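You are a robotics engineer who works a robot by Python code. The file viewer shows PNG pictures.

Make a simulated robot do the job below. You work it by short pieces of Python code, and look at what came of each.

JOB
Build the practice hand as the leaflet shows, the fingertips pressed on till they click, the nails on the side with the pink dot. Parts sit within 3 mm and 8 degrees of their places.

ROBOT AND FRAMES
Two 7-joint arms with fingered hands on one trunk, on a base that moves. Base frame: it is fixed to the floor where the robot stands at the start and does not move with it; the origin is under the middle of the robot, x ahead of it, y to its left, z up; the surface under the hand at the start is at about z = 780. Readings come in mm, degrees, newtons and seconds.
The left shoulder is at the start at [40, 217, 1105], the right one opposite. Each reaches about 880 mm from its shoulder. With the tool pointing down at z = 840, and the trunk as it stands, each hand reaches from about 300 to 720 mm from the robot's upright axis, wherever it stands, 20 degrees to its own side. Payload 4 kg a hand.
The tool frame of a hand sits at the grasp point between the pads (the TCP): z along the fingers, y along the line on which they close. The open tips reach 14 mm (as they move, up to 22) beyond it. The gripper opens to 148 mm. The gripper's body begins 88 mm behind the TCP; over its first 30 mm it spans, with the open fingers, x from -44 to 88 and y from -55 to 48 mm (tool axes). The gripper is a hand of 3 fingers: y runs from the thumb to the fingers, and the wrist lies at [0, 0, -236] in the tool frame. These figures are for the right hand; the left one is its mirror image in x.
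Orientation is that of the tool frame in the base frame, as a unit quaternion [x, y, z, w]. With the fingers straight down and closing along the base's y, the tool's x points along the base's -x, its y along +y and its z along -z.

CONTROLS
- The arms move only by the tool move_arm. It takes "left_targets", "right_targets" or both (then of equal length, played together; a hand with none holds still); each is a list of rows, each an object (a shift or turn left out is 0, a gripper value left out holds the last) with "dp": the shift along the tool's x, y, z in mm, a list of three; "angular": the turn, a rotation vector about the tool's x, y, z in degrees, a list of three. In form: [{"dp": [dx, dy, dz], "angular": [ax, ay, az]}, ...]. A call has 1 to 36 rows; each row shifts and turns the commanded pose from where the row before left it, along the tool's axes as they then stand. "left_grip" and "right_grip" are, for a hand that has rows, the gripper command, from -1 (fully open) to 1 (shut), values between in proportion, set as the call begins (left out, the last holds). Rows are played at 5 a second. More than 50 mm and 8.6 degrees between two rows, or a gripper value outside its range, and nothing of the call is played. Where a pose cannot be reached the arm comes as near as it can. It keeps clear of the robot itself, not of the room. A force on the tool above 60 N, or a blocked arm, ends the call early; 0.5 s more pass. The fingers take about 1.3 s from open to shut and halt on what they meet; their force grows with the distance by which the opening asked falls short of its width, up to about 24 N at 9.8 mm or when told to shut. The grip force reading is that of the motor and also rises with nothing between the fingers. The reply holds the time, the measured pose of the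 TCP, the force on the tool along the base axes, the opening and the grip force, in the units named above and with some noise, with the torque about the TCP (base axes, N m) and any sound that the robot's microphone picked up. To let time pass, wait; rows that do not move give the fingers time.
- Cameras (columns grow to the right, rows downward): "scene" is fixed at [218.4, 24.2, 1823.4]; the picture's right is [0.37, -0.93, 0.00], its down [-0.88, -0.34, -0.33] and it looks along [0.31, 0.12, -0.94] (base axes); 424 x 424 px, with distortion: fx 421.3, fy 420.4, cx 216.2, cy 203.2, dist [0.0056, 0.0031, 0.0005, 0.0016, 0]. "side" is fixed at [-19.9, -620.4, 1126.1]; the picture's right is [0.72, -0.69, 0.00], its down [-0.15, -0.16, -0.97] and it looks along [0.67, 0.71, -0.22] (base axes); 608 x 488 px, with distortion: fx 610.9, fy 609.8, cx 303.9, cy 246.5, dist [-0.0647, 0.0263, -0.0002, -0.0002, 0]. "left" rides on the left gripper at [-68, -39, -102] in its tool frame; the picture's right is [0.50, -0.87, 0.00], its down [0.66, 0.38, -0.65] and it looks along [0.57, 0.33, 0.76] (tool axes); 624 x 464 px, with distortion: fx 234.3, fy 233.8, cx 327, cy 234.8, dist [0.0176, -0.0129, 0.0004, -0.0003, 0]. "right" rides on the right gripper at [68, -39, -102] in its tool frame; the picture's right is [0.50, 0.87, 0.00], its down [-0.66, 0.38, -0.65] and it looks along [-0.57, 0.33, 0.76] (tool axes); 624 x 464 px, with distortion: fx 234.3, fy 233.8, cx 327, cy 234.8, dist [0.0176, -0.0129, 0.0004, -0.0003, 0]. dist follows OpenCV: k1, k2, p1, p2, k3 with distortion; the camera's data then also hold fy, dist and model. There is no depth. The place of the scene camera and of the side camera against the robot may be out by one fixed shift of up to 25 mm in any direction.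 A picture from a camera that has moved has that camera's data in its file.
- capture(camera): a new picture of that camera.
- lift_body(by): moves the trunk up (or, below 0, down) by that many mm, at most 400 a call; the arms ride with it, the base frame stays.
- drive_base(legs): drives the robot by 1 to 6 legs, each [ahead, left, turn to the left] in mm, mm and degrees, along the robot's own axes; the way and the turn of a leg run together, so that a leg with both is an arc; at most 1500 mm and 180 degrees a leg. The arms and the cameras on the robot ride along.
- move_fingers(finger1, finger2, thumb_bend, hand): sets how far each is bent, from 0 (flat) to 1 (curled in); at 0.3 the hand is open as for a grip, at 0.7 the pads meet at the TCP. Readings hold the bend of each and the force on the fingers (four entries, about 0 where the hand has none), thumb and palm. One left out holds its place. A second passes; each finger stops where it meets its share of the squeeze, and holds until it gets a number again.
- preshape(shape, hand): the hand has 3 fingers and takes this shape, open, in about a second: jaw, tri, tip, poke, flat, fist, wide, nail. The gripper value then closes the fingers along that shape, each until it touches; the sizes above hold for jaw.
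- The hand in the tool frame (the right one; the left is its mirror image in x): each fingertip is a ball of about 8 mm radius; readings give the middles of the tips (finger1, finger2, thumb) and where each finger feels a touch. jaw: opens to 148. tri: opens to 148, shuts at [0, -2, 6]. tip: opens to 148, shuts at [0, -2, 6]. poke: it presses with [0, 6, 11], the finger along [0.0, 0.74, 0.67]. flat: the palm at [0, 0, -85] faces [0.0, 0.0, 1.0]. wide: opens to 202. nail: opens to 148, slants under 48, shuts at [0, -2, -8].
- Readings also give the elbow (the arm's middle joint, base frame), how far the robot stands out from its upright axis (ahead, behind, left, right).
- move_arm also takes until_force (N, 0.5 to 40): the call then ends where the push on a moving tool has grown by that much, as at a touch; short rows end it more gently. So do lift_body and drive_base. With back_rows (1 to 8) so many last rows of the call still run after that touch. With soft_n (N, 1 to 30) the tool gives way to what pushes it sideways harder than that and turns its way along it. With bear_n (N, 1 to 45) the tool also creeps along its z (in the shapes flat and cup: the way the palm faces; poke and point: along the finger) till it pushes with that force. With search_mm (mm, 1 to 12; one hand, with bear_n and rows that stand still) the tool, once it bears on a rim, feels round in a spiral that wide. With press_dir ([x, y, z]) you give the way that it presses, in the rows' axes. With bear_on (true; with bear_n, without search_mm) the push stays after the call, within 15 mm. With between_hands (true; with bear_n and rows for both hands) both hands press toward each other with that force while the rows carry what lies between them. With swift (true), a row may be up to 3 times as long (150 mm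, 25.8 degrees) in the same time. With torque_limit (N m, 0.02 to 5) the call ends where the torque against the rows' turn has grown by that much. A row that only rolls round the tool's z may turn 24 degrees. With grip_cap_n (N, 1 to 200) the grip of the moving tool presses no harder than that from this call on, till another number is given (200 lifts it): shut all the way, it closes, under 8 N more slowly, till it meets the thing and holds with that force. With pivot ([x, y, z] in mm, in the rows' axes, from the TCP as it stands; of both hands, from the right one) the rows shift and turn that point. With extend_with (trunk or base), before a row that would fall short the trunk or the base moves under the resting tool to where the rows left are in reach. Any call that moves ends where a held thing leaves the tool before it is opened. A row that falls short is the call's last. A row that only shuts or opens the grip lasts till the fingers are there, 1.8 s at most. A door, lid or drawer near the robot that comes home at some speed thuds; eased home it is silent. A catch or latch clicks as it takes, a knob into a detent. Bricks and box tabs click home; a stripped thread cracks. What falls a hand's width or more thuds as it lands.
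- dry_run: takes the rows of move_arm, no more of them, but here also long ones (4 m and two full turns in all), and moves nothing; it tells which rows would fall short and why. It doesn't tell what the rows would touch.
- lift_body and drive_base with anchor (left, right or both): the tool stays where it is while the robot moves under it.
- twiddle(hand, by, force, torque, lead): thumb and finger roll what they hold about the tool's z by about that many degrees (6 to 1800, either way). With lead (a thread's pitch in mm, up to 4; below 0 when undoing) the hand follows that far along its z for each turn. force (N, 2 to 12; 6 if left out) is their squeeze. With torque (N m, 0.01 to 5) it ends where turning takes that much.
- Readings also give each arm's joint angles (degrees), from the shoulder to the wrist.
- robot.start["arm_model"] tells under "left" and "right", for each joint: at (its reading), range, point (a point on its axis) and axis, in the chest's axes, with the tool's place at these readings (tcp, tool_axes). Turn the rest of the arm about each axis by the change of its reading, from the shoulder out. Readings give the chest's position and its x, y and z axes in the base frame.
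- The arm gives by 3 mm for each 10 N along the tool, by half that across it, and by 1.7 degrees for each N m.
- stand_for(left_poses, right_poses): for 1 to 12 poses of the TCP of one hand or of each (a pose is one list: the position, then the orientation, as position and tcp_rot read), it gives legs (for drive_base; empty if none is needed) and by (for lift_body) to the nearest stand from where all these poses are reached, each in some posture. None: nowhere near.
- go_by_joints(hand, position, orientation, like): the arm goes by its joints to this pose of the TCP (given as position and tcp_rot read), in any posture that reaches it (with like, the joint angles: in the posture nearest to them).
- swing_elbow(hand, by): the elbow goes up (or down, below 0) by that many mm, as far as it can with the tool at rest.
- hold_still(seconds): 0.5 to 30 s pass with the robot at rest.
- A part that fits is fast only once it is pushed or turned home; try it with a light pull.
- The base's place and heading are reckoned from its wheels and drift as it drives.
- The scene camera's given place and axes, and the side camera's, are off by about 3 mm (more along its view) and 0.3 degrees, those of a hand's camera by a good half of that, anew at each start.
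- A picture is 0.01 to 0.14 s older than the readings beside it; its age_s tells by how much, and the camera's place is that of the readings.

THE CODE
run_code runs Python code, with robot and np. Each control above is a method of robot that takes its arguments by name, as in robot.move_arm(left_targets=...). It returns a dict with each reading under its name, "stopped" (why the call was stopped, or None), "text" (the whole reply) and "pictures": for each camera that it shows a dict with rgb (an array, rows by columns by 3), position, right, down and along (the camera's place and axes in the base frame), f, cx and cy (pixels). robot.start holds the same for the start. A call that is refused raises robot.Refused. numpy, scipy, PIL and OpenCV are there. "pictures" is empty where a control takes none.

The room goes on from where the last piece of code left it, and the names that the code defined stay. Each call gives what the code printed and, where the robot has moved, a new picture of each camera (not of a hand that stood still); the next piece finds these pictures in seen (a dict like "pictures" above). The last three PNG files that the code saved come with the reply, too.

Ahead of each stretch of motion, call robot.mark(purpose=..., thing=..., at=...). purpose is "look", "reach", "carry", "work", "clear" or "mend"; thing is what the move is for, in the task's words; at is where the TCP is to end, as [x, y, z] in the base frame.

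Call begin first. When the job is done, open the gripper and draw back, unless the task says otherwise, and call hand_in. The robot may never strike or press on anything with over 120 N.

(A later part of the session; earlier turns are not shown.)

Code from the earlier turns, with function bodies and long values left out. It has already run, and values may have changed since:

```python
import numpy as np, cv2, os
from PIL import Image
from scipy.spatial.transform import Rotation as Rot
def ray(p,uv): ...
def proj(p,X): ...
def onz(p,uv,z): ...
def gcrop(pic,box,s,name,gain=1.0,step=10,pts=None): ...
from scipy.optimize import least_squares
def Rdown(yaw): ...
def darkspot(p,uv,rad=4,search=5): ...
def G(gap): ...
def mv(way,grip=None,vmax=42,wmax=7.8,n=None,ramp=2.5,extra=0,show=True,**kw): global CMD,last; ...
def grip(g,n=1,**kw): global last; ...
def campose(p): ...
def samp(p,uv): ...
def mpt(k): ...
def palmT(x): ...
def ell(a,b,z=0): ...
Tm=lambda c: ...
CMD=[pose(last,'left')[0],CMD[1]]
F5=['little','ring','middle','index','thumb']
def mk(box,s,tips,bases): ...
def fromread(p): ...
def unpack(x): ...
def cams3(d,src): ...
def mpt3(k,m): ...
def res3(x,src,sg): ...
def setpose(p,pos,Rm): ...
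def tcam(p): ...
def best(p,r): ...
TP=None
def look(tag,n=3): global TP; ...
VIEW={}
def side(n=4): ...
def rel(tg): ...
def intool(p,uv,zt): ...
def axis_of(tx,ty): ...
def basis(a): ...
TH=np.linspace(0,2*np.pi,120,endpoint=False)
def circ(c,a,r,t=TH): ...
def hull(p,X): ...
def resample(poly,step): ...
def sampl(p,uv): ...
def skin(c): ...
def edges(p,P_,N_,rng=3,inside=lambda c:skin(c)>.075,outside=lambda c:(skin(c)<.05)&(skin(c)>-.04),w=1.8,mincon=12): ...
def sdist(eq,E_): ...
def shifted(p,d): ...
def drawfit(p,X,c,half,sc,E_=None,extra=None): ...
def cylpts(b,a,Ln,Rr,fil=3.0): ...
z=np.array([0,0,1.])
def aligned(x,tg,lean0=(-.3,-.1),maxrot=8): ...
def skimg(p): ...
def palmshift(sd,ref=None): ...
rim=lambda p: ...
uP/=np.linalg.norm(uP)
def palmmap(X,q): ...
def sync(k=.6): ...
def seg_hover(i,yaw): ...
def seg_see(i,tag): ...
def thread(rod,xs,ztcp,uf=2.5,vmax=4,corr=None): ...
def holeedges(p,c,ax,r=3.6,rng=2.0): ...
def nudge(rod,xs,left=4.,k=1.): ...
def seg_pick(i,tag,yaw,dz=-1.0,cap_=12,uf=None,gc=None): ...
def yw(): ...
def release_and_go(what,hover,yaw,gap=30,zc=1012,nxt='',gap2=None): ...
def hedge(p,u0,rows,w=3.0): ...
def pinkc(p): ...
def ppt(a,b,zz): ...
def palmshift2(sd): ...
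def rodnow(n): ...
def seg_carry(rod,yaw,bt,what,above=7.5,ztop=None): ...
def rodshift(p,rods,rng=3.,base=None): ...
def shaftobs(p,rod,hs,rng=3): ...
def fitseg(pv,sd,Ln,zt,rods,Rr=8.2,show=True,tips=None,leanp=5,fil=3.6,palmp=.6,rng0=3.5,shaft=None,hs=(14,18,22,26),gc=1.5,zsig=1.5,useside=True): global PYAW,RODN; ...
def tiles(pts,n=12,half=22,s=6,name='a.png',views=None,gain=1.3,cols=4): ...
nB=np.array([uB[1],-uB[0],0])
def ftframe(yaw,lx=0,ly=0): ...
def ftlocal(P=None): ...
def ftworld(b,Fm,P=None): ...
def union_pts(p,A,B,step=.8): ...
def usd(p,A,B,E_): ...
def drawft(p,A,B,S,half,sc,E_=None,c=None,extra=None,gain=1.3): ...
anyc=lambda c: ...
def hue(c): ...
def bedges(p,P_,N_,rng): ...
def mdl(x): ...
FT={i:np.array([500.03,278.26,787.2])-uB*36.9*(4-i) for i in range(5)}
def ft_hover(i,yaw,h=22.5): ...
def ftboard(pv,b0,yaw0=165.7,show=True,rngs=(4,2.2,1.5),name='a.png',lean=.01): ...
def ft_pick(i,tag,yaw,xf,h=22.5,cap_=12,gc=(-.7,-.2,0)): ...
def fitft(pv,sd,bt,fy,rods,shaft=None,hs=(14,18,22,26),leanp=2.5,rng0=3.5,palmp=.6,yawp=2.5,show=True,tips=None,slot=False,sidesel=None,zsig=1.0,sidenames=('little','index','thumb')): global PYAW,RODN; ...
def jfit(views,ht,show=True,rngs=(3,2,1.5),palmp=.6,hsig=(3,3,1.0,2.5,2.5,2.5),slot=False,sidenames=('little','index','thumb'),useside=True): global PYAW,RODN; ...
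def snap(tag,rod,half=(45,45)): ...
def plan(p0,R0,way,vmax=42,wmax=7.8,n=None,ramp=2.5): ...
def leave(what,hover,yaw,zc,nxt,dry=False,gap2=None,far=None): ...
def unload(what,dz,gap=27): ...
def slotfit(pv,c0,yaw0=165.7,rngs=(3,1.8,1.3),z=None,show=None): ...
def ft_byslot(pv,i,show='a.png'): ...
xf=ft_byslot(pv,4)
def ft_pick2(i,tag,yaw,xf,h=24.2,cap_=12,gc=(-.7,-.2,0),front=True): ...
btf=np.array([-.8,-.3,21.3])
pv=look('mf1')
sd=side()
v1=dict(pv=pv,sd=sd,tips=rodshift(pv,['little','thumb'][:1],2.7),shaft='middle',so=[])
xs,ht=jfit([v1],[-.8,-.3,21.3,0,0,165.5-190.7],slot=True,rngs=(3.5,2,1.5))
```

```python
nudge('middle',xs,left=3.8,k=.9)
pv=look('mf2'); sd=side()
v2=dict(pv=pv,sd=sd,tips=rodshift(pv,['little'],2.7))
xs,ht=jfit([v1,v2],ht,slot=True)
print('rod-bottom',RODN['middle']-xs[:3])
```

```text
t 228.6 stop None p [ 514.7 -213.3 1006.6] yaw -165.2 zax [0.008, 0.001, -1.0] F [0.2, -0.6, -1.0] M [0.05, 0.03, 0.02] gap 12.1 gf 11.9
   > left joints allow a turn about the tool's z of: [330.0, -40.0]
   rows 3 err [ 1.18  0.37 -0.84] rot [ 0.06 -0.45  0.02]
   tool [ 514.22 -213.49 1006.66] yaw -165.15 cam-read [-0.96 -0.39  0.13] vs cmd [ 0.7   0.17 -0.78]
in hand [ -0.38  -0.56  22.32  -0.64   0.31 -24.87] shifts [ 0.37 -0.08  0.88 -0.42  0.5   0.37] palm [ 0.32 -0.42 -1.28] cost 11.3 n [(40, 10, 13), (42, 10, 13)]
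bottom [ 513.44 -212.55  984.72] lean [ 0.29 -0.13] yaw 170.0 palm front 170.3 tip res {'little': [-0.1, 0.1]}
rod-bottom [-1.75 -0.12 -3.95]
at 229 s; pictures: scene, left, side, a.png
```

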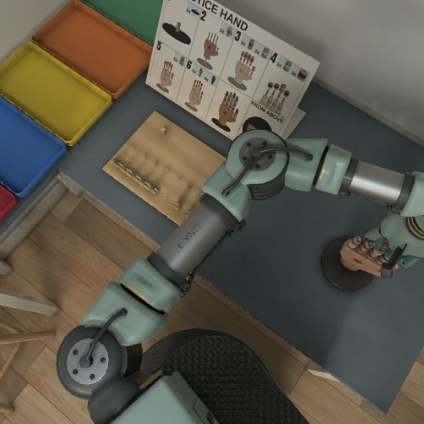

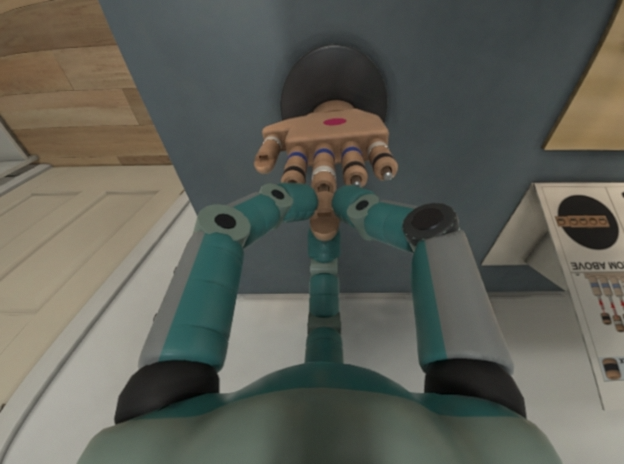

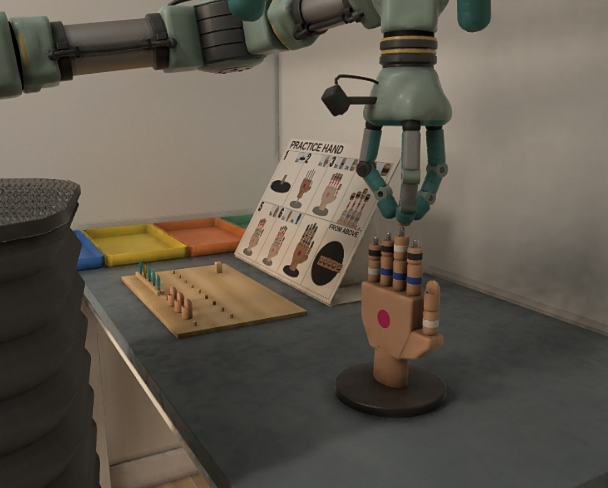

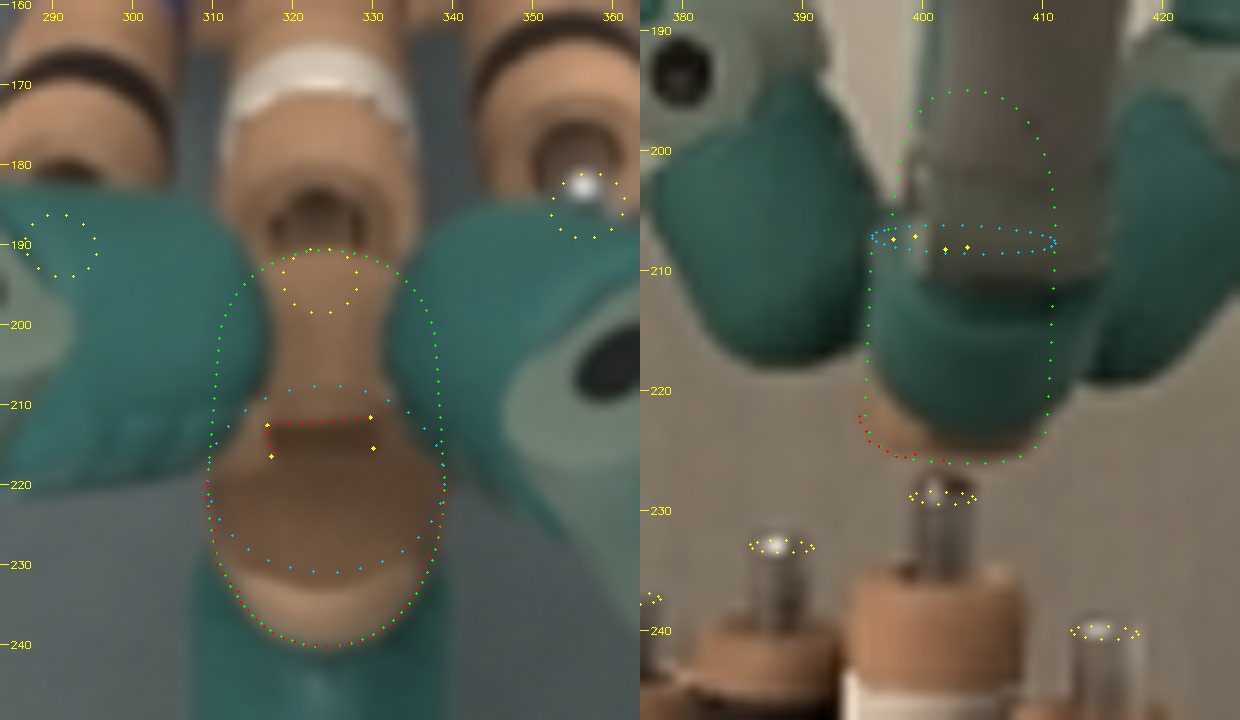

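```python
s_=CMD[0]+[-1.5,-.1,0]
r=mv([(s_+[0,0,-1.5],CMD[1]),(s_+[0,0,-10.5],CMD[1])],vmax=2,ramp=2,until_force=3.5)
pv,sd=snap('mf3','middle')
```

```text
t 230.5 stop stopped in row 7 (left hand): the force on the tool changed by as much as was asked; the commanded pose now lies on the row's line, as far along as the tool got p [ 511.4 -212.8 1001. ] yaw -165.2 zax [0.008, 0.001, -1.0] F [0.5, -0.8, 0.3] M [0.01, 0.02, 0.02] gap 12.1 gf 11.3
   > left joints allow a turn about the tool's z of: [330.0, -40.0]
   > stopped in row 7 (left hand): the force on the tool changed by as much as was asked; the commanded pose now lies on the row's line, as far along as the tool got
   rows 8 err [-0.62  0.97  4.06] rot [ 0.06 -0.45  0.02]
   tool [ 511.47 -213.45 1001.31] yaw -165.17 cam-read [ 0.15 -1.3   0.62] vs cmd [ 0.07 -0.65  0.31]
palm [-0.17 -1.4   0.19  2.97]
at 230 s; pictures: scene, left, side, a.png
```

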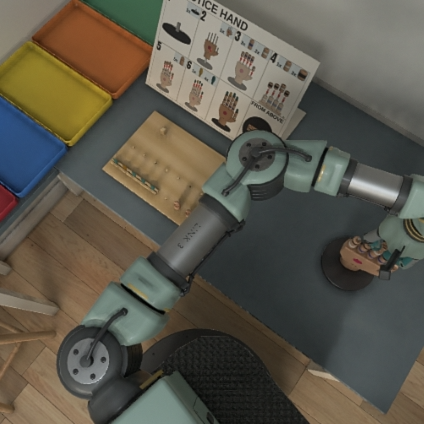

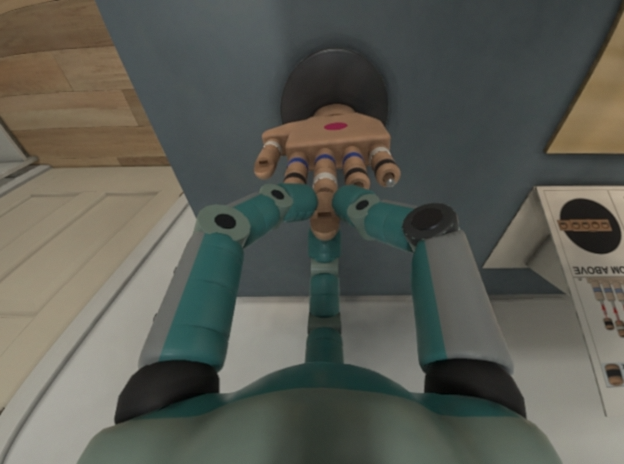

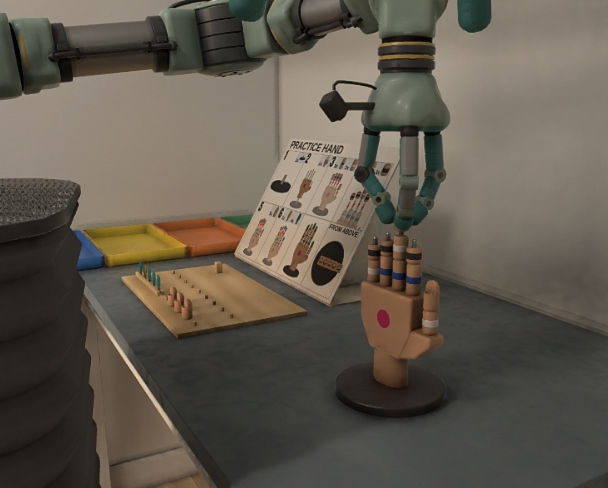

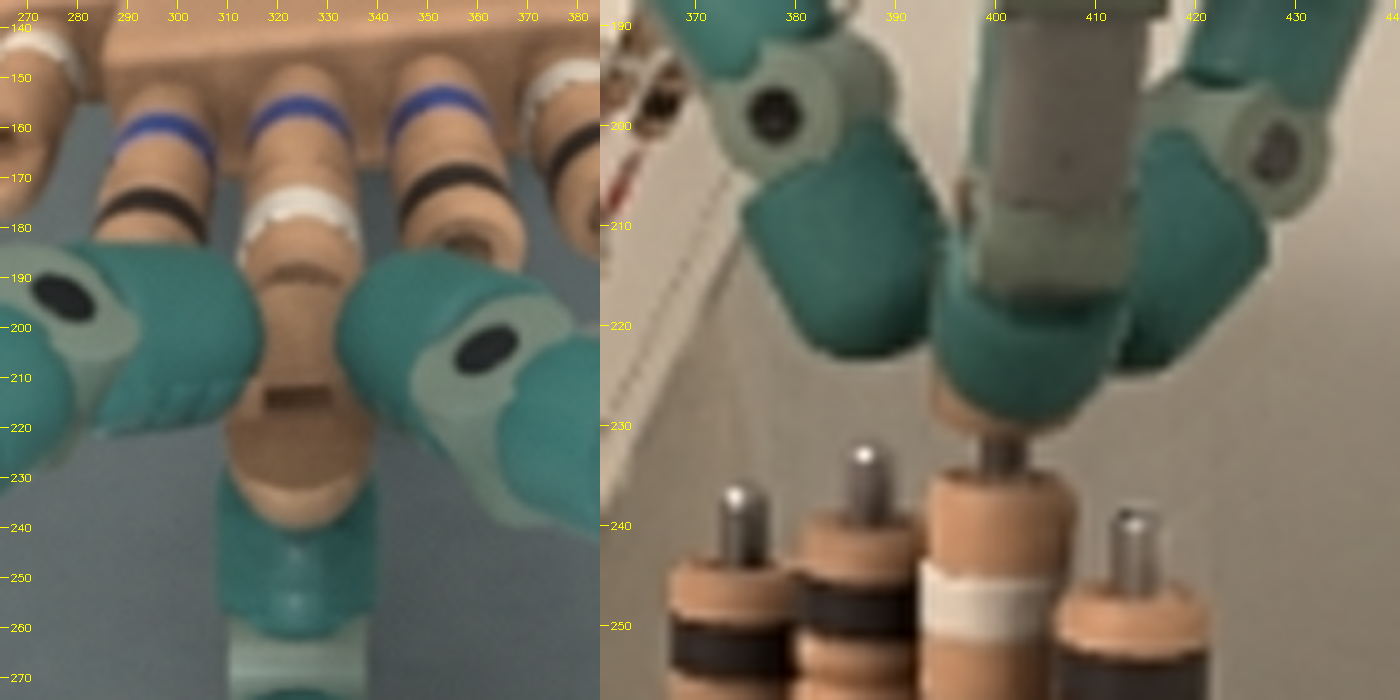

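```python
robot.mark(purpose='work',thing='press the middle fingertip until it clicks',at=[511.4,-212.8,993.])
r=mv([(CMD[0]+[0,0,-13],CMD[1])],vmax=1.5,ramp=1,until_force=17,extra=1)
print(r.get('heard'))
pv,sd=snap('mf4','middle')
```

```text
t 232.8 stop None p [ 510.3 -213.3  993.3] yaw -165.2 zax [0.011, -0.005, -1.0] F [0.7, -0.3, 7.3] M [-0.02, -0.01, 0.01] gap 12.6 gf 12.0
   > left joints allow a turn about the tool's z of: [330.0, -30.0]
   > heard: snap
   rows 11 err [-1.1 -0.5  5.3] rot [-0.27 -0.61  0.02]
snap
   tool [ 510.24 -213.51  993.87] yaw -165.12 cam-read [-0.12 -0.41  1.14] vs cmd [-1.16 -0.71  5.87]
palm [ 0.11 -1.39  0.24  2.94]
at 233 s; pictures: scene, left, side, a.png
```

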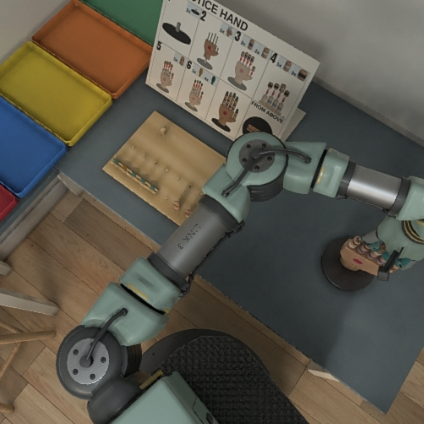

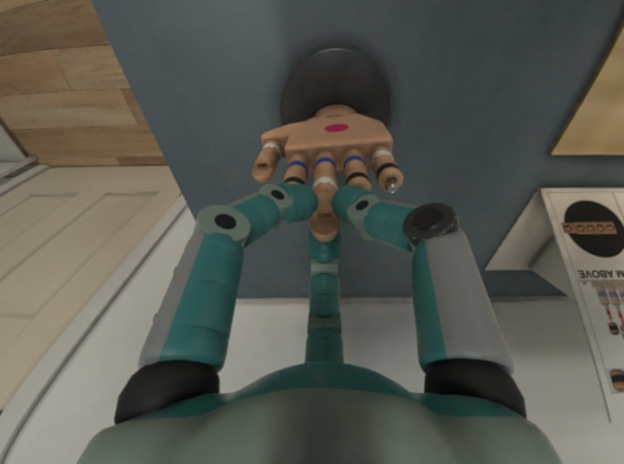

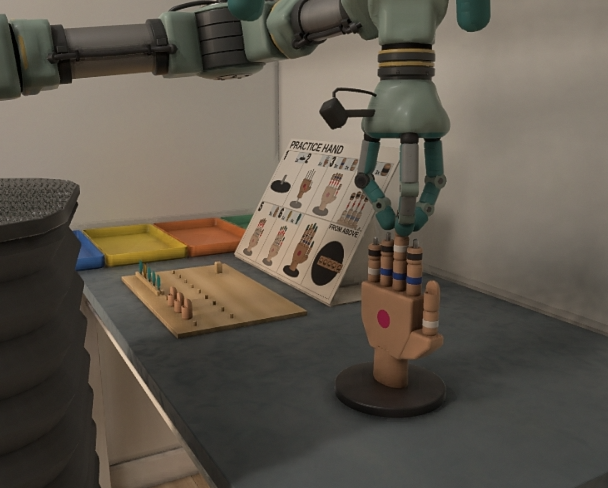

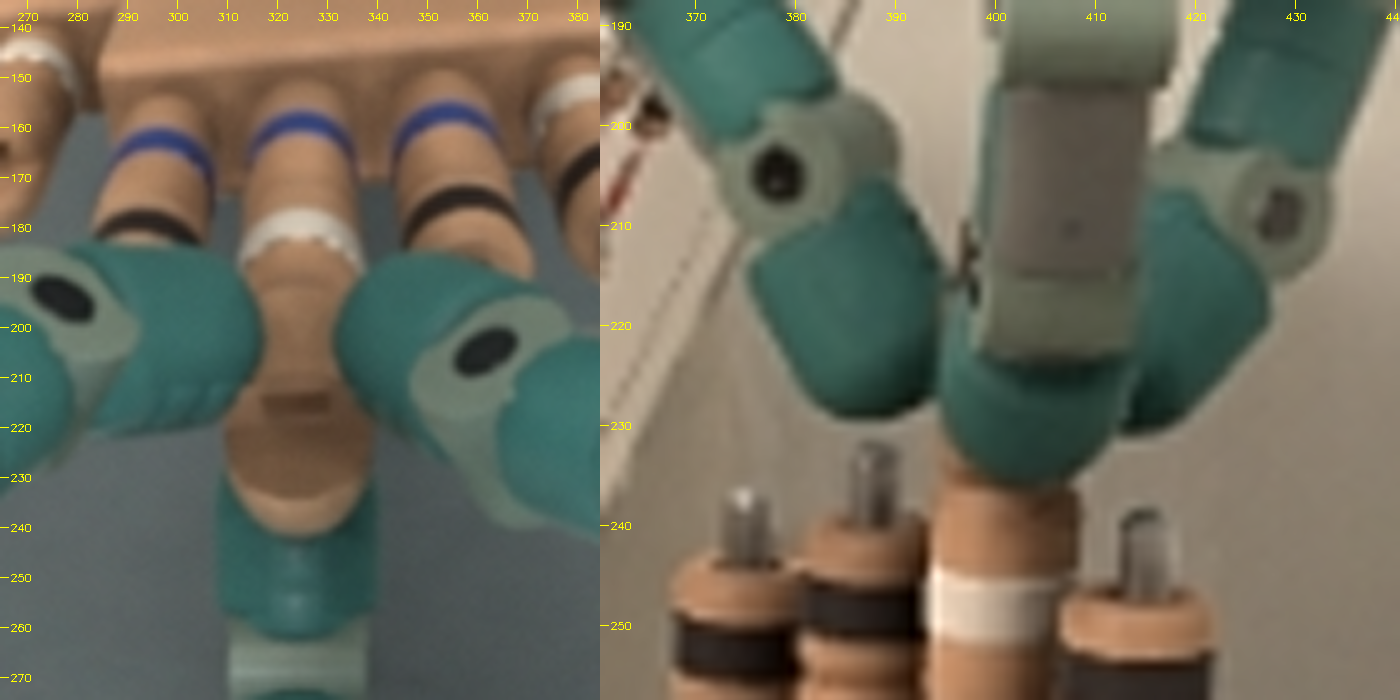

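```python
unload('fingertip on the middle finger',5.8,gap=26)
pv,sd=snap('mf5','middle')
def ft_hover(i,yaw,h=24.2,gc=(-.7,-.2,0)): return FT[i]-Rdown(yaw)@np.array(gc)+[0,0,h+31]
def leave(what,hover,yaw,zc,nxt,gap2=None,far=None):
    sync(1.0) if np.linalg.norm(TP[0]-CMD[0])<8 else None
    s_=CMD[0].copy(); y0=yw(); up=np.array([s_[0],s_[1],max(zc,s_[2]+12)]); hv=np.array(hover,float)
    dr=hv-up; dr[2]=0; dr/=np.linalg.norm(dr); far=far or max(70,-150-s_[1]+20)
    way=[(up,Rdown(y0)),(up+dr*far+[0,0,6],Rdown(y0+(yaw-y0)*.28)),((up+dr*far+hv-dr*45)/2+[0,0,35],Rdown(y0+(yaw-y0)*.6)),(hv-dr*45+[0,0,55],Rdown(y0+(yaw-y0)*.92)),(hv,Rdown(yaw))]
    robot.mark(purpose='reach',thing=nxt,at=[float(v) for v in hover])
    return mv(way,vmax=46,wmax=8.2,ramp=3,grip=None if gap2 is None else G(gap2))
r=leave('',ft_hover(3,165.5,gc=(-.3,1.2,0)),165.5,1034,'fingertip for the ring finger')
pv=look('f3_hover',6); xf=ft_byslot(pv,3,show='b.png')
```

```text
t 233.7 stop None p [ 512.7 -211.9  994. ] yaw -165.2 zax [0.006, 0.001, -1.0] F [-1.1, -0.1, 0.4] M [-0.02, 0.01, 0.02] gap 12.5 gf 12.3
   > left joints allow a turn about the tool's z of: [330.0, -30.0]
   rows 3 err [1.3 0.9 0.2] rot [ 0.04 -0.34  0.02]
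t 234.8 stop None p [ 512.5 -212.7  994.8] yaw -165.2 zax [0.006, 0.001, -1.0] F [-0.1, -0.3, -0.2] M [-0.01, 0.01, -0.01] gap 26.0 gf 0.1
   > left joints allow a turn about the tool's z of: [330.0, -30.0]
   tips [[-18.4, 9.6, 6.1], [18.2, 9.9, 5.5], [0.6, -20.9, 5.7]] ff [0.0, 0.0, 0.0, 0.1, 0.2, 0.0]
   tool [ 512.11 -212.98  994.85] yaw -165.11 cam-read [-0.79 -0.57  0.11] vs cmd [ 0.71 -0.18  1.05]
palm [ 0.3  -1.43  0.21  3.64]
t 239.2 stop None p [492.1 244.4 841.9] yaw 165.6 zax [-0.001, 0.004, -1.0] F [-0.1, 0.0, 1.5] M [0.03, 0.02, -0.03] gap 26.0 gf 0.1
   > left joints allow a turn about the tool's z of: [280.0, -60.0]
   rows 16 err [ 0.72  0.78 -0.5 ] rot [0.24 0.08 0.14]
   tool [491.6  243.85 841.93] yaw 165.71 cam-read [-0.99 -1.1   0.06] vs cmd [ 0.22  0.23 -0.47]
piece 3 [491.32 242.12 787.2 ] d [ 0.53 -0.41  0.  ] slot [165.45   7.54   3.98] 79
at 239 s; pictures: scene, left, side, a.png, b.png
```

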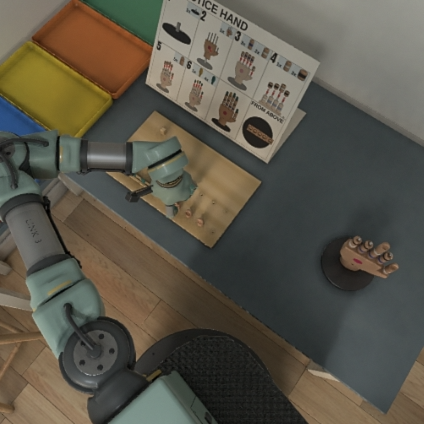

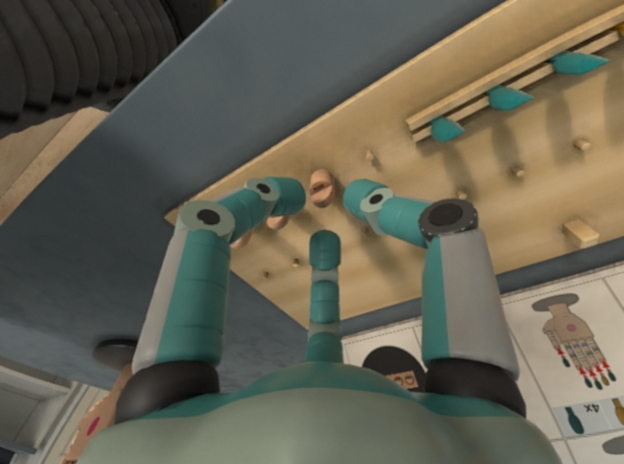

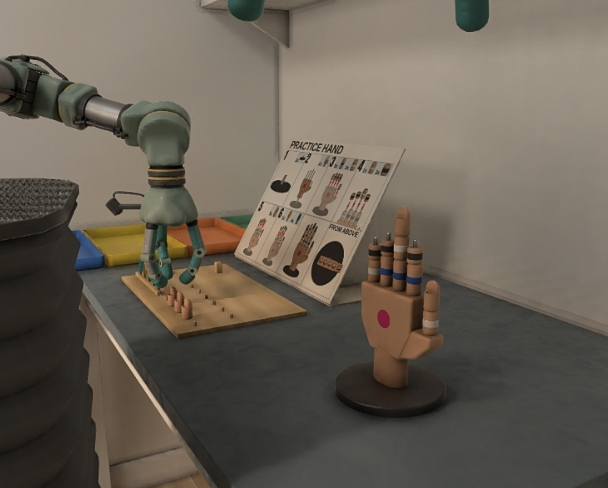

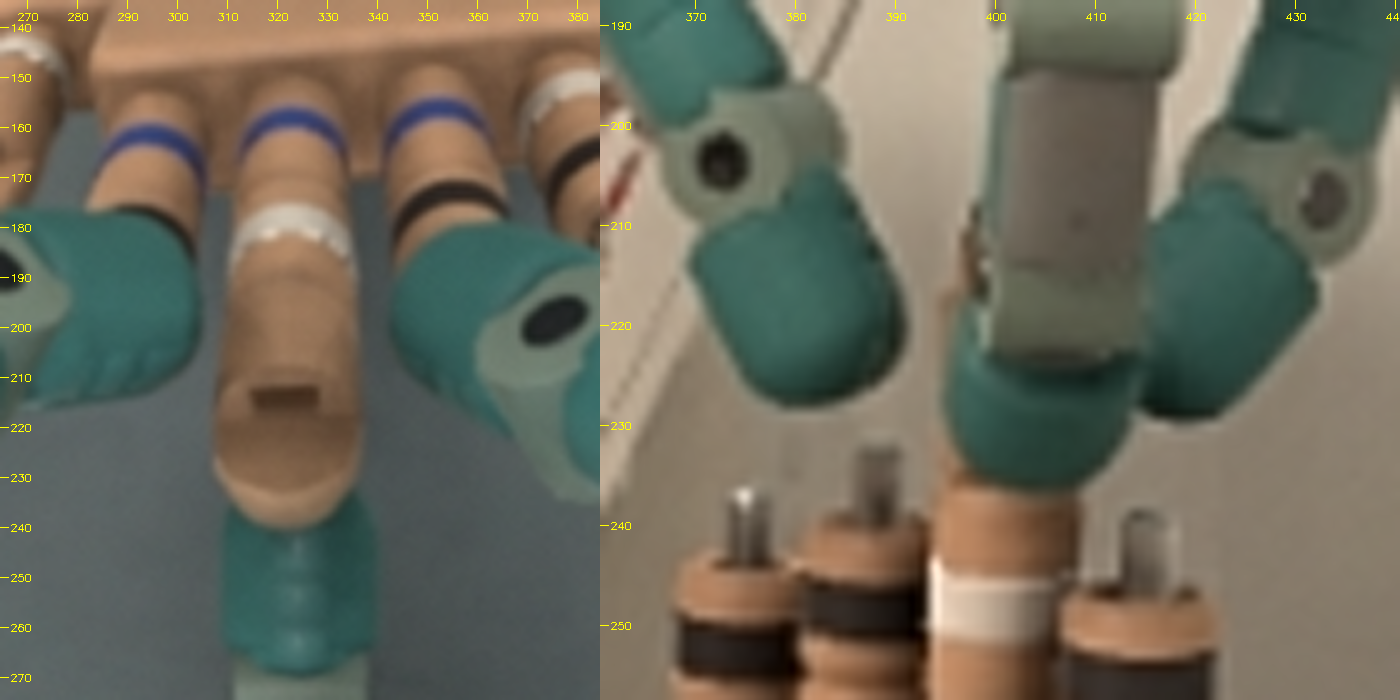

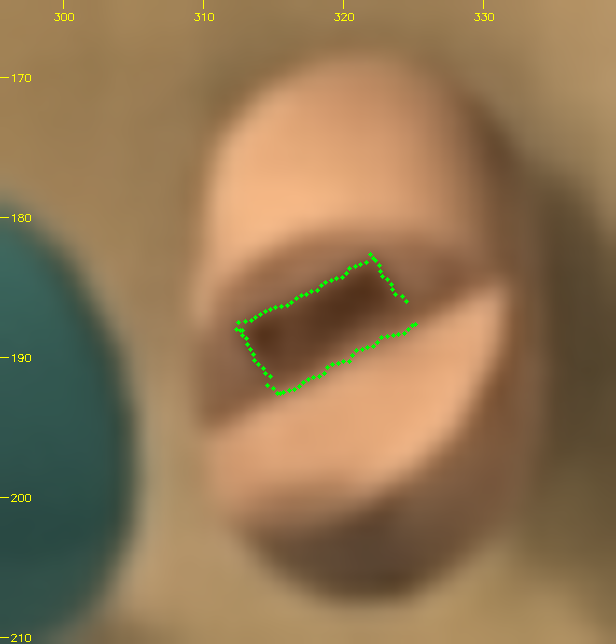

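```python
def ft_byslot(pv,i,show='a.png'):
    f=-nB; x,n=slotfit(pv,FT[i]+f*4.08+[0,0,20],show=show); b=np.r_[x[:2],FT[i][2]]-f*(4.08-max(x[4]-2.9,0)/2); print('piece',i,b,'d',b-FT[i],'slot',x[2:],n); return np.r_[b,x[2]]
def ft_pick2(i,tag,yaw,xf,h=24.2,cap_=12,gc=(-.7,-.2,0),front=True,tol=None):
    X=np.r_[(xf[:2]*.7+FT[i][:2]*.3),FT[i][2]]
    e_=rel(X-Rdown(yaw)@np.array(gc)+[0,0,h])
    r=mv([(e_+[0,0,20],yaw),(e_,yaw)],vmax=5,ramp=2,until_force=3.5)
    p0=look(tag+'_low',4)
    if r['stopped']: gcrop(p0,(220,100,420,300),5,'a.png',1.3); raise RuntimeError('touched on the way down')
    x0=ft_byslot(p0,i,show=None) if front else ftboard(p0,X,show=False); it=(x0[:3]-TP[0])@TP[1]; print('in tool',it)
    if tol and it[1]<tol: 
        A,B,S=ftworld(x0[:3],ftframe(165.7)); Image.fromarray(drawft(p0,A,B,S,(45,45),7)).save('a.png'); return x0,False
    return ft_close(tag,x0,p0,cap_),True
def ft_close(tag,x0,p0,cap_=12):
    grip(1.0,grip_cap_n=cap_); p1=look(tag+'_grip',4)
    A,B,S=ftworld(x0[:3],ftframe(165.7))
    Image.fromarray(np.hstack([drawft(p,A,B,S,(45,45),7) for p in(p0,shifted(p1,p0['position']-p1['position']))])).save('a.png')
    return x0
xf=ft_byslot(pv,3,show=None)
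x0,ok=ft_pick2(3,'f3',165.5,xf,h=24.6,gc=(-.3,1.3,0),tol=-.3)
```

```text
piece 3 [490.8  242.26 787.2 ] d [ 0.01 -0.28  0.  ] slot [165.45   7.54   3.98] 79
t 241.5 stop None p [489.1 240.2 812.9] yaw 165.7 zax [-0.001, 0.004, -1.0] F [0.4, -1.1, -0.6] M [-0.01, 0.0, -0.01] gap 26.0 gf 0.0
   > left joints allow a turn about the tool's z of: [290.0, -50.0]
   rows 9 err [-2.09 -3.09  0.63] rot [0.24 0.08 0.25]
   tool [489.33 240.07 812.44] yaw 165.78 cam-read [ 0.46 -0.26 -0.92] vs cmd [-1.86 -3.22  0.17]
piece 3 [489.74 242.53 787.2 ] d [-1.05 -0.01  0.  ] slot [166.23   7.19   4.1 ] 79
in tool [-0.13 -2.4  25.25]
at 242 s; pictures: scene, left, side, a.png
```

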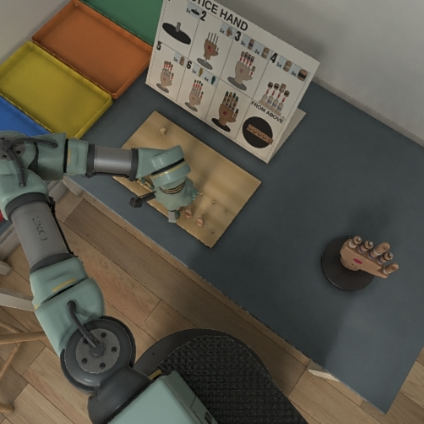

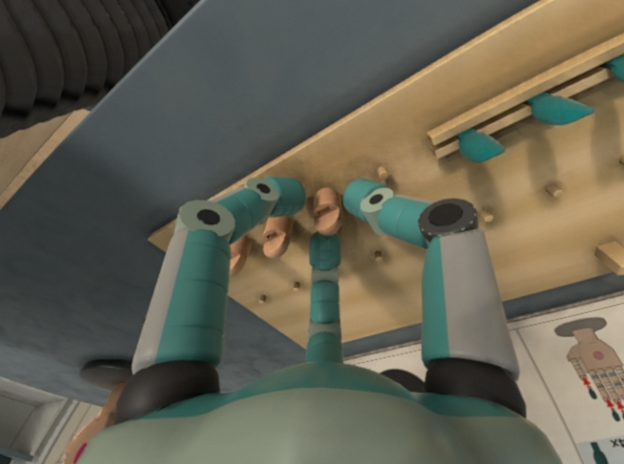

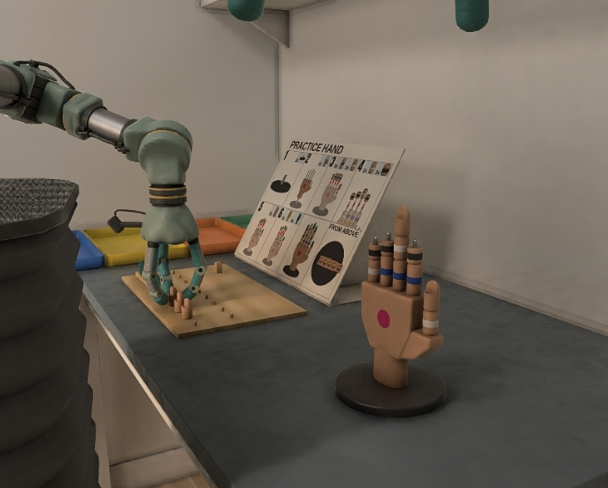

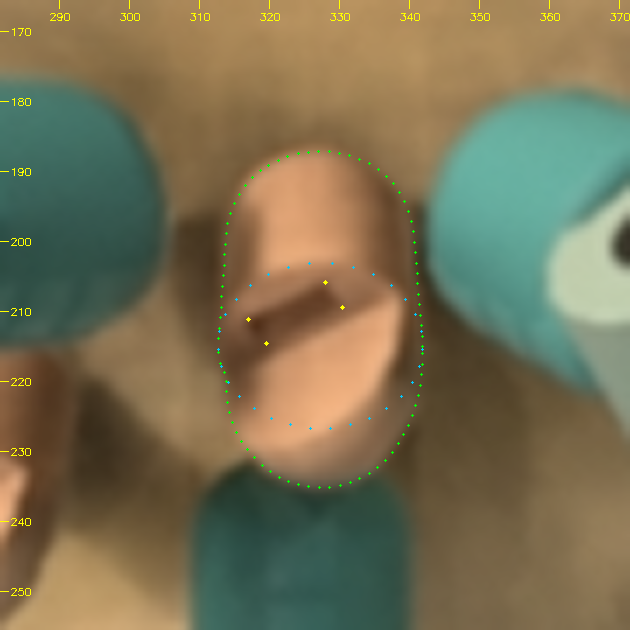

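```python
d_=TP[1]@np.array([.2,-3.3,.5])
r=mv([(CMD[0]+d_,CMD[1])],vmax=3,ramp=1)
p0=look('f3_low2',4); x0=ft_byslot(p0,3,show=None); it=(x0[:3]-TP[0])@TP[1]; print('in tool',it)
if it[1]>-.5 and abs(it[0])<2: x0=ft_close('f3',x0,p0)
```

```text
t 242.3 stop None p [489.8 243.6 812.3] yaw 165.7 zax [-0.001, 0.004, -1.0] F [-0.1, -0.1, 0.8] M [-0.01, -0.03, 0.0] gap 26.0 gf 0.1
   > left joints allow a turn about the tool's z of: [290.0, -50.0]
   rows 3 err [-2.39 -2.85  0.52] rot [0.24 0.08 0.25]
   tool [490.06 243.8  812.34] yaw 165.78 cam-read [0.52 0.41 0.07] vs cmd [-2.13 -2.64  0.56]
piece 3 [490.33 242.42 787.2 ] d [-0.46 -0.11  0.  ] slot [166.36   6.82   2.91] 63
in tool [ 0.68  1.35 25.13]
t 243.8 stop None p [489.8 243.6 812.3] yaw 165.7 zax [-0.001, 0.004, -1.0] F [0.1, 0.2, 0.3] M [0.01, -0.01, -0.03] gap 11.2 gf 11.7
   > left joints allow a turn about the tool's z of: [290.0, -50.0]
   tips [[-12.3, 6.0, 7.0], [14.4, 7.0, 5.9], [0.0, -11.6, 5.4]] ff [11.3, 12.2, 0.0, 0.0, 10.8, 0.0]
   tool [490.05 243.8  812.28] yaw 165.77 cam-read [ 0.51  0.41 -0.04] vs cmd [-2.14 -2.64  0.5 ]
at 244 s; pictures: scene, left, side, a.png
```

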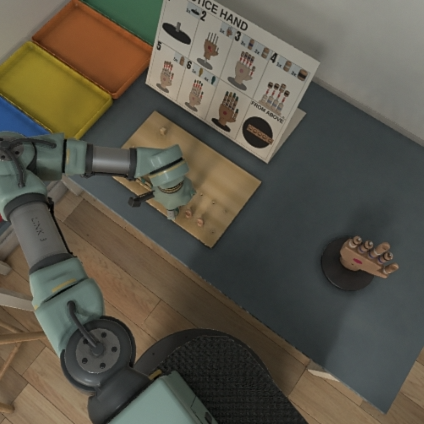

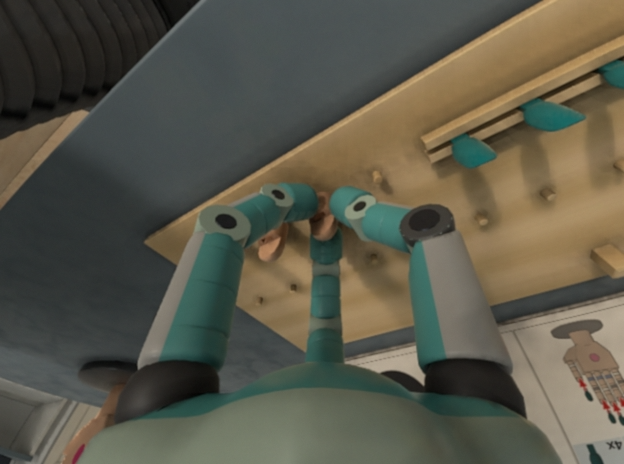

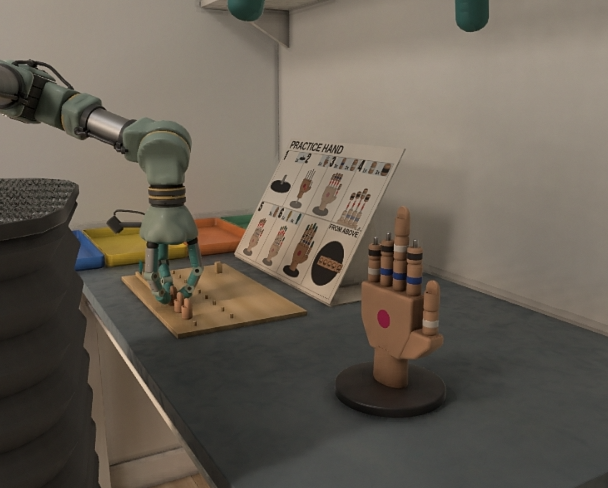

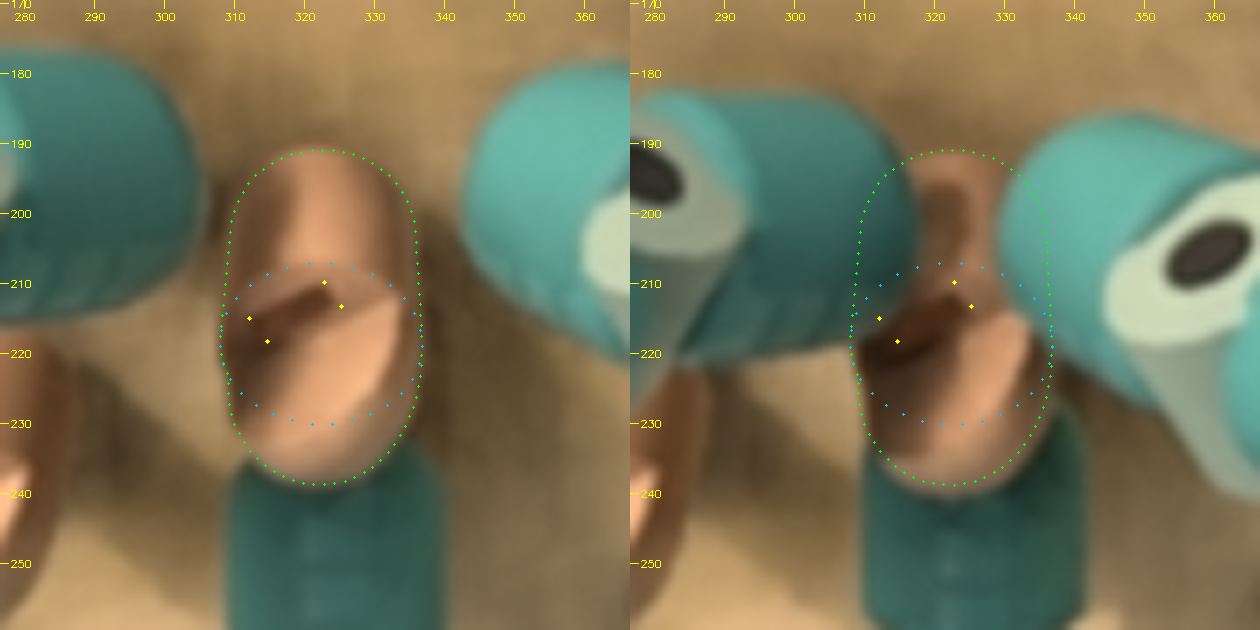

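```python
def ft_carry(rod,yaw,bt,what,bias=(0,0,0),above=8,high=None):
    sync(1.0); Rm=Rdown(yaw); h_=rodnow(rod)+[0,0,above]-Rm@np.array(bt)+np.array(bias,float)
    robot.mark(purpose='carry',thing=what,at=h_.tolist())
    s_=CMD[0].copy(); y0=yw(); dr=h_-s_; dr[2]=0; dr/=np.linalg.norm(dr)
    way=[(s_+[0,0,34],y0),(s_+dr*60+[0,0,125],y0+(yaw-y0)*.25)]
    if high: way+=[(np.r_[(h_-dr*110)[:2],high+6],y0+(yaw-y0)*.9),(np.r_[h_[:2],high-3],yaw),(h_,yaw)]
    else: way+=[(h_+uP*85+[0,0,30],yaw),(h_+uP*14+[0,0,12],yaw),(h_,yaw)]
    return mv(way,vmax=46,ramp=4)
print(uP)
btf=np.array([.6,1.2,23.3])
r=ft_carry('ring',169.8,btf,'fingertip on the ring finger',bias=uP*3)
pv=look('rf1'); sd=side()
v1=dict(pv=pv,sd=sd,tips=rodshift(pv,['little'],2.7))
xs,ht=jfit([v1],[.6,1.2,23.3,0,0,165.7-165.7],slot=True,rngs=(3.5,2,1.5),sidenames=('little','index'))
print('rod-bottom',RODN['ring']-xs[:3])
```

```text
[0.15 0.99 0.  ]
t 248.4 stop None p [ 516.7 -183.4 1001.5] yaw 169.9 zax [0.004, 0.004, -1.0] F [0.0, -0.2, 0.6] M [0.01, 0.01, -0.01] gap 10.7 gf 11.7
   > left joints allow a turn about the tool's z of: [310.0, -60.0]
   rows 16 err [ 1.37  2.91 -2.14] rot [ 0.21 -0.25  0.1 ]
   tool [ 516.03 -183.93 1001.79] yaw 169.96 cam-read [-1.33 -1.06  0.57] vs cmd [ 0.71  2.38 -1.85]
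in hand [ 0.73  0.95 24.1  -0.86  2.33  5.77] shifts [0.09 0.   1.16] palm [ 0.41 -0.31 -1.46] cost 24.4 n [(75, 43, 30)]
bottom [ 516.78 -184.9   978.84] lean [ 0.21 -2.66] yaw 175.8 palm front 170.1 tip res {'little': [-0.0, -0.1]}
rod-bottom [-1.09 -5.99 -6.44]
at 248 s; pictures: scene, left, side, a.png
```

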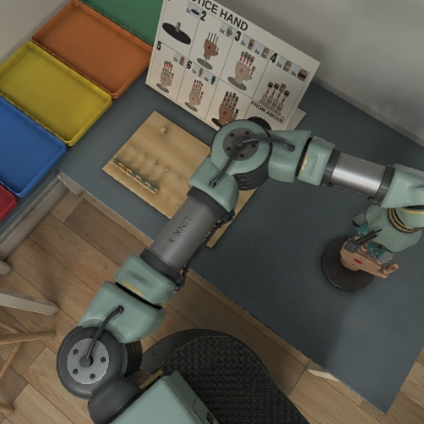

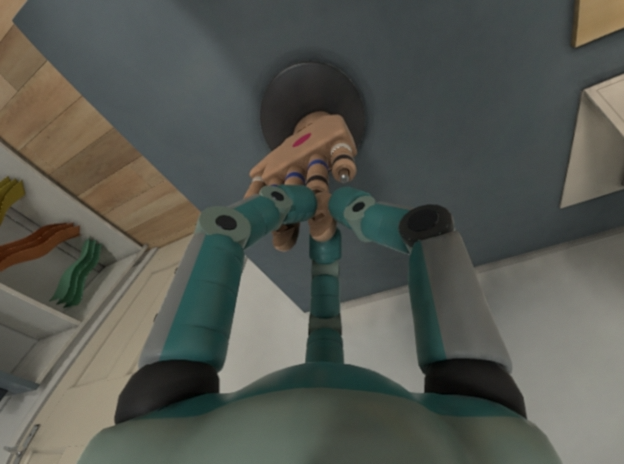

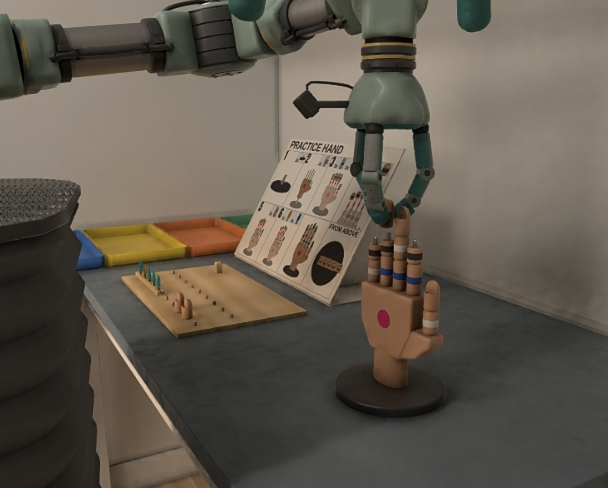

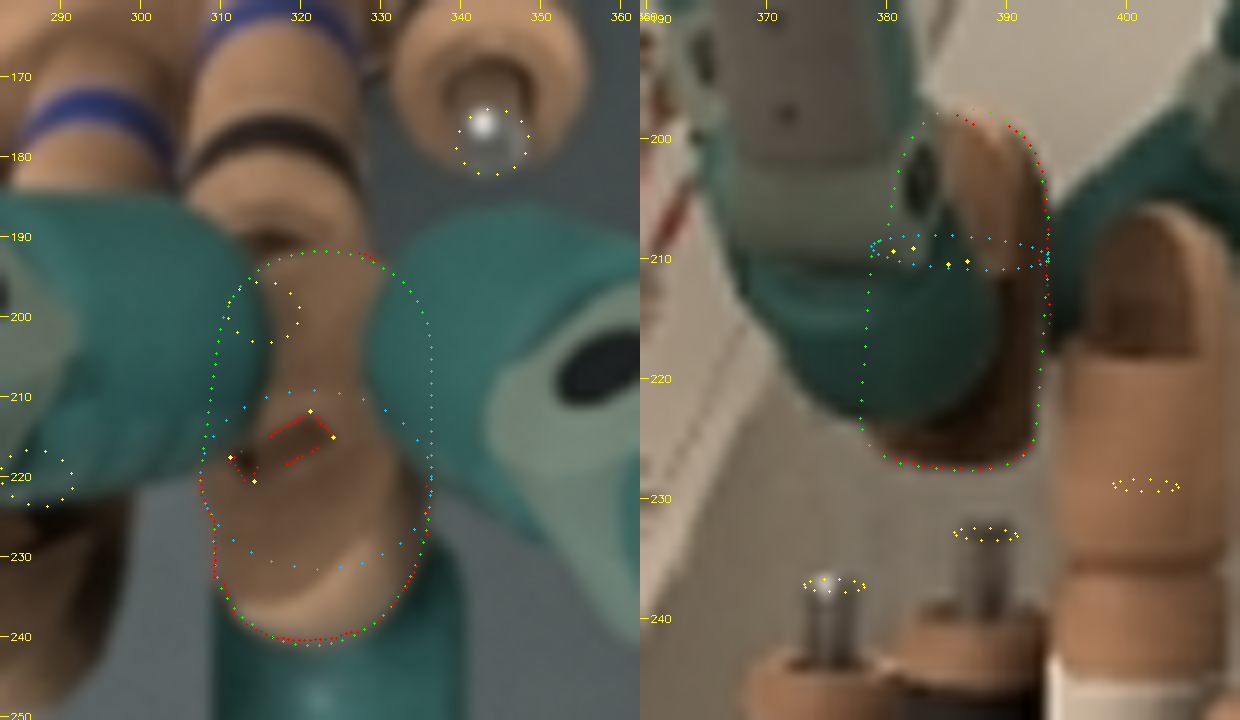

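```python
pv=look('rf1',12); v1['pv']=pv
xs,ht=jfit([v1],ht,slot=True,sidenames=('little','index'),hsig=(3,3,1.,2.5,2.5,8),show=False)
def footline(p,b,Fm,span=6,rng=2.2,show=None):
    """direction of the foot of the flat face, as yaw of the front"""
    T=np.array([b+Fm@[1.4,t,20.] for t in np.arange(-span,span+.1,.4)]); P_=proj(p,T); t=P_[-1]-P_[0]; t/=np.linalg.norm(t); N_=np.tile([-t[1],t[0]],(len(P_),1))
    E=edges(p,P_,N_,rng=rng,w=1.1,inside=anyc,outside=anyc,mincon=5)
    Q=[]
    for e in E:
        o,d=ray(p,e); Q.append(((o+d*((b+Fm[:,2]*20-o)@Fm[:,2])/(d@Fm[:,2]))-b)@Fm)
    Q=np.array(Q); s=least_squares(lambda c:(Q[:,0]-c[0]-c[1]*Q[:,1])/.12,[1.4,0],loss='cauchy')
    return -np.degrees(np.arctan(s.x[1])),s.x[0],E
ims=[]
for k in('f3_low2','f3_grip','rf1'):
    ims.append(gcrop(VIEW[k],(303,200,341,245),11,'tmp.jpg',1.7,step=5))
Image.fromarray(np.hstack(ims)).save('a.png')
Fm=ftframe(xs[11],*xs[3:5]); print(footline(shifted(pv,xs[5:8]),xs[:3],Fm)[:2])
print(footline(VIEW['f3_low2'],x0[:3],ftframe(165.7))[:2])
print(slotfit(VIEW['f3_low2'],x0[:3]-4.08*nB+[0,0,20])); print(slotfit(shifted(pv,xs[5:8]),xs[:3]+Fm@[4.08,0,20],yaw0=173))
```

```text
tool [ 516.03 -183.93 1001.79] yaw 169.96 cam-read [-1.33 -1.06  0.57] vs cmd [ 0.71  2.38 -1.85]
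in hand [ 0.87  0.97 24.29 -0.88  2.52  5.85] shifts [-0.02  0.1   1.33] palm [ 0.42 -0.28 -1.44] cost 20.1 n [(72, 43, 32)]
bottom [ 516.81 -184.85  978.83] lean [ 0.19 -2.85] yaw 175.8 palm front 170.1 tip res {'little': [-0.0, -0.1]}
(np.float64(11.15811905885426), np.float64(2.267669752746946))
(np.float64(1.763903263552581), np.float64(1.1964897989123051))
(array([486.38, 243.44, 166.36,   6.82,   2.91]), 63)
(array([ 512.86, -185.67,  172.25,    7.21,    2.7 ]), 77)
at 248 s; pictures: a.png
```

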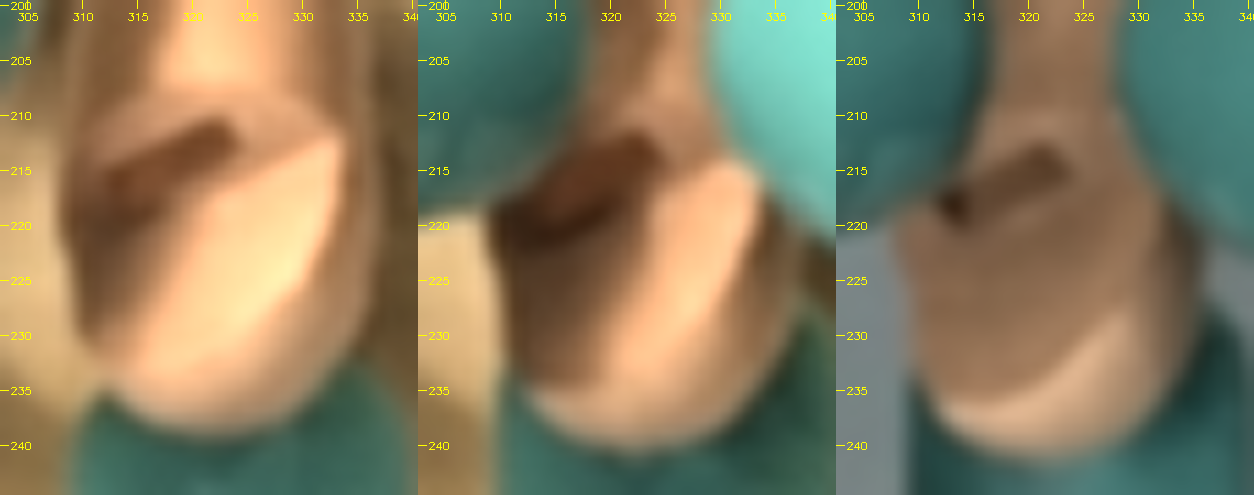

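```python
def place_cmd(xs,tg,klean=.7,dyaw=0):
    ax=axis_of(*xs[3:5]); a1=axis_of(*(xs[3:5]*(1-klean))); Rc=Rot.from_rotvec([0,0,np.radians(dyaw)]).as_matrix()@Rot.from_rotvec(np.cross(ax,a1)).as_matrix()
    pt=TP[0]+xs[5:8]; return CMD[0]+(np.array(tg)-Rc@(xs[:3]-pt))-pt, Rc@CMD[1]
pc,Rc=place_cmd(xs,RODN['ring']+[0,0,4.8]+uP*.8,.7,-2.7); print(pc-CMD[0])
r=mv([(pc,Rc)],vmax=2.5,ramp=1)
pv=look('rf2',6); sd=side()
v2=dict(pv=pv,sd=sd,tips=rodshift(pv,['little'],2.7))
xs,ht=jfit([v1,v2],ht,slot=True,sidenames=('little','index'))
print('rod-bottom',RODN['ring']-xs[:3])
```

```text
[-0.97 -4.34 -1.68]
t 249.6 stop None p [ 515.4 -189.2 1000.3] yaw 167.2 zax [0.007, -0.031, -1.0] F [0.4, 0.5, -0.6] M [0.02, 0.04, 0.01] gap 10.7 gf 12.3
   > left joints allow a turn about the tool's z of: [310.0, -60.0]
   rows 3 err [ 1.04  1.45 -1.66] rot [ 0.22 -0.34  0.16]
   tool [ 515.47 -189.31 1000.42] yaw 167.27 cam-read [ 0.14 -0.21  0.24] vs cmd [ 1.11  1.35 -1.54]
in hand [ 0.79  0.88 23.9  -0.21  2.36  5.11] shifts [ 0.19 -0.1   0.99  0.12  0.99  0.54] palm [ 0.39 -0.32 -1.43] cost 29.2 n [(38, 43, 17), (31, 38, 15)]
bottom [ 516.31 -190.12  977.1 ] lean [-0.64 -0.52] yaw 172.4 palm front 170.1 tip res {'little': [-0.0, 0.2]}
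rod-bottom [-0.64 -0.78 -4.7 ]
at 250 s; pictures: scene, left, side, a.png
```

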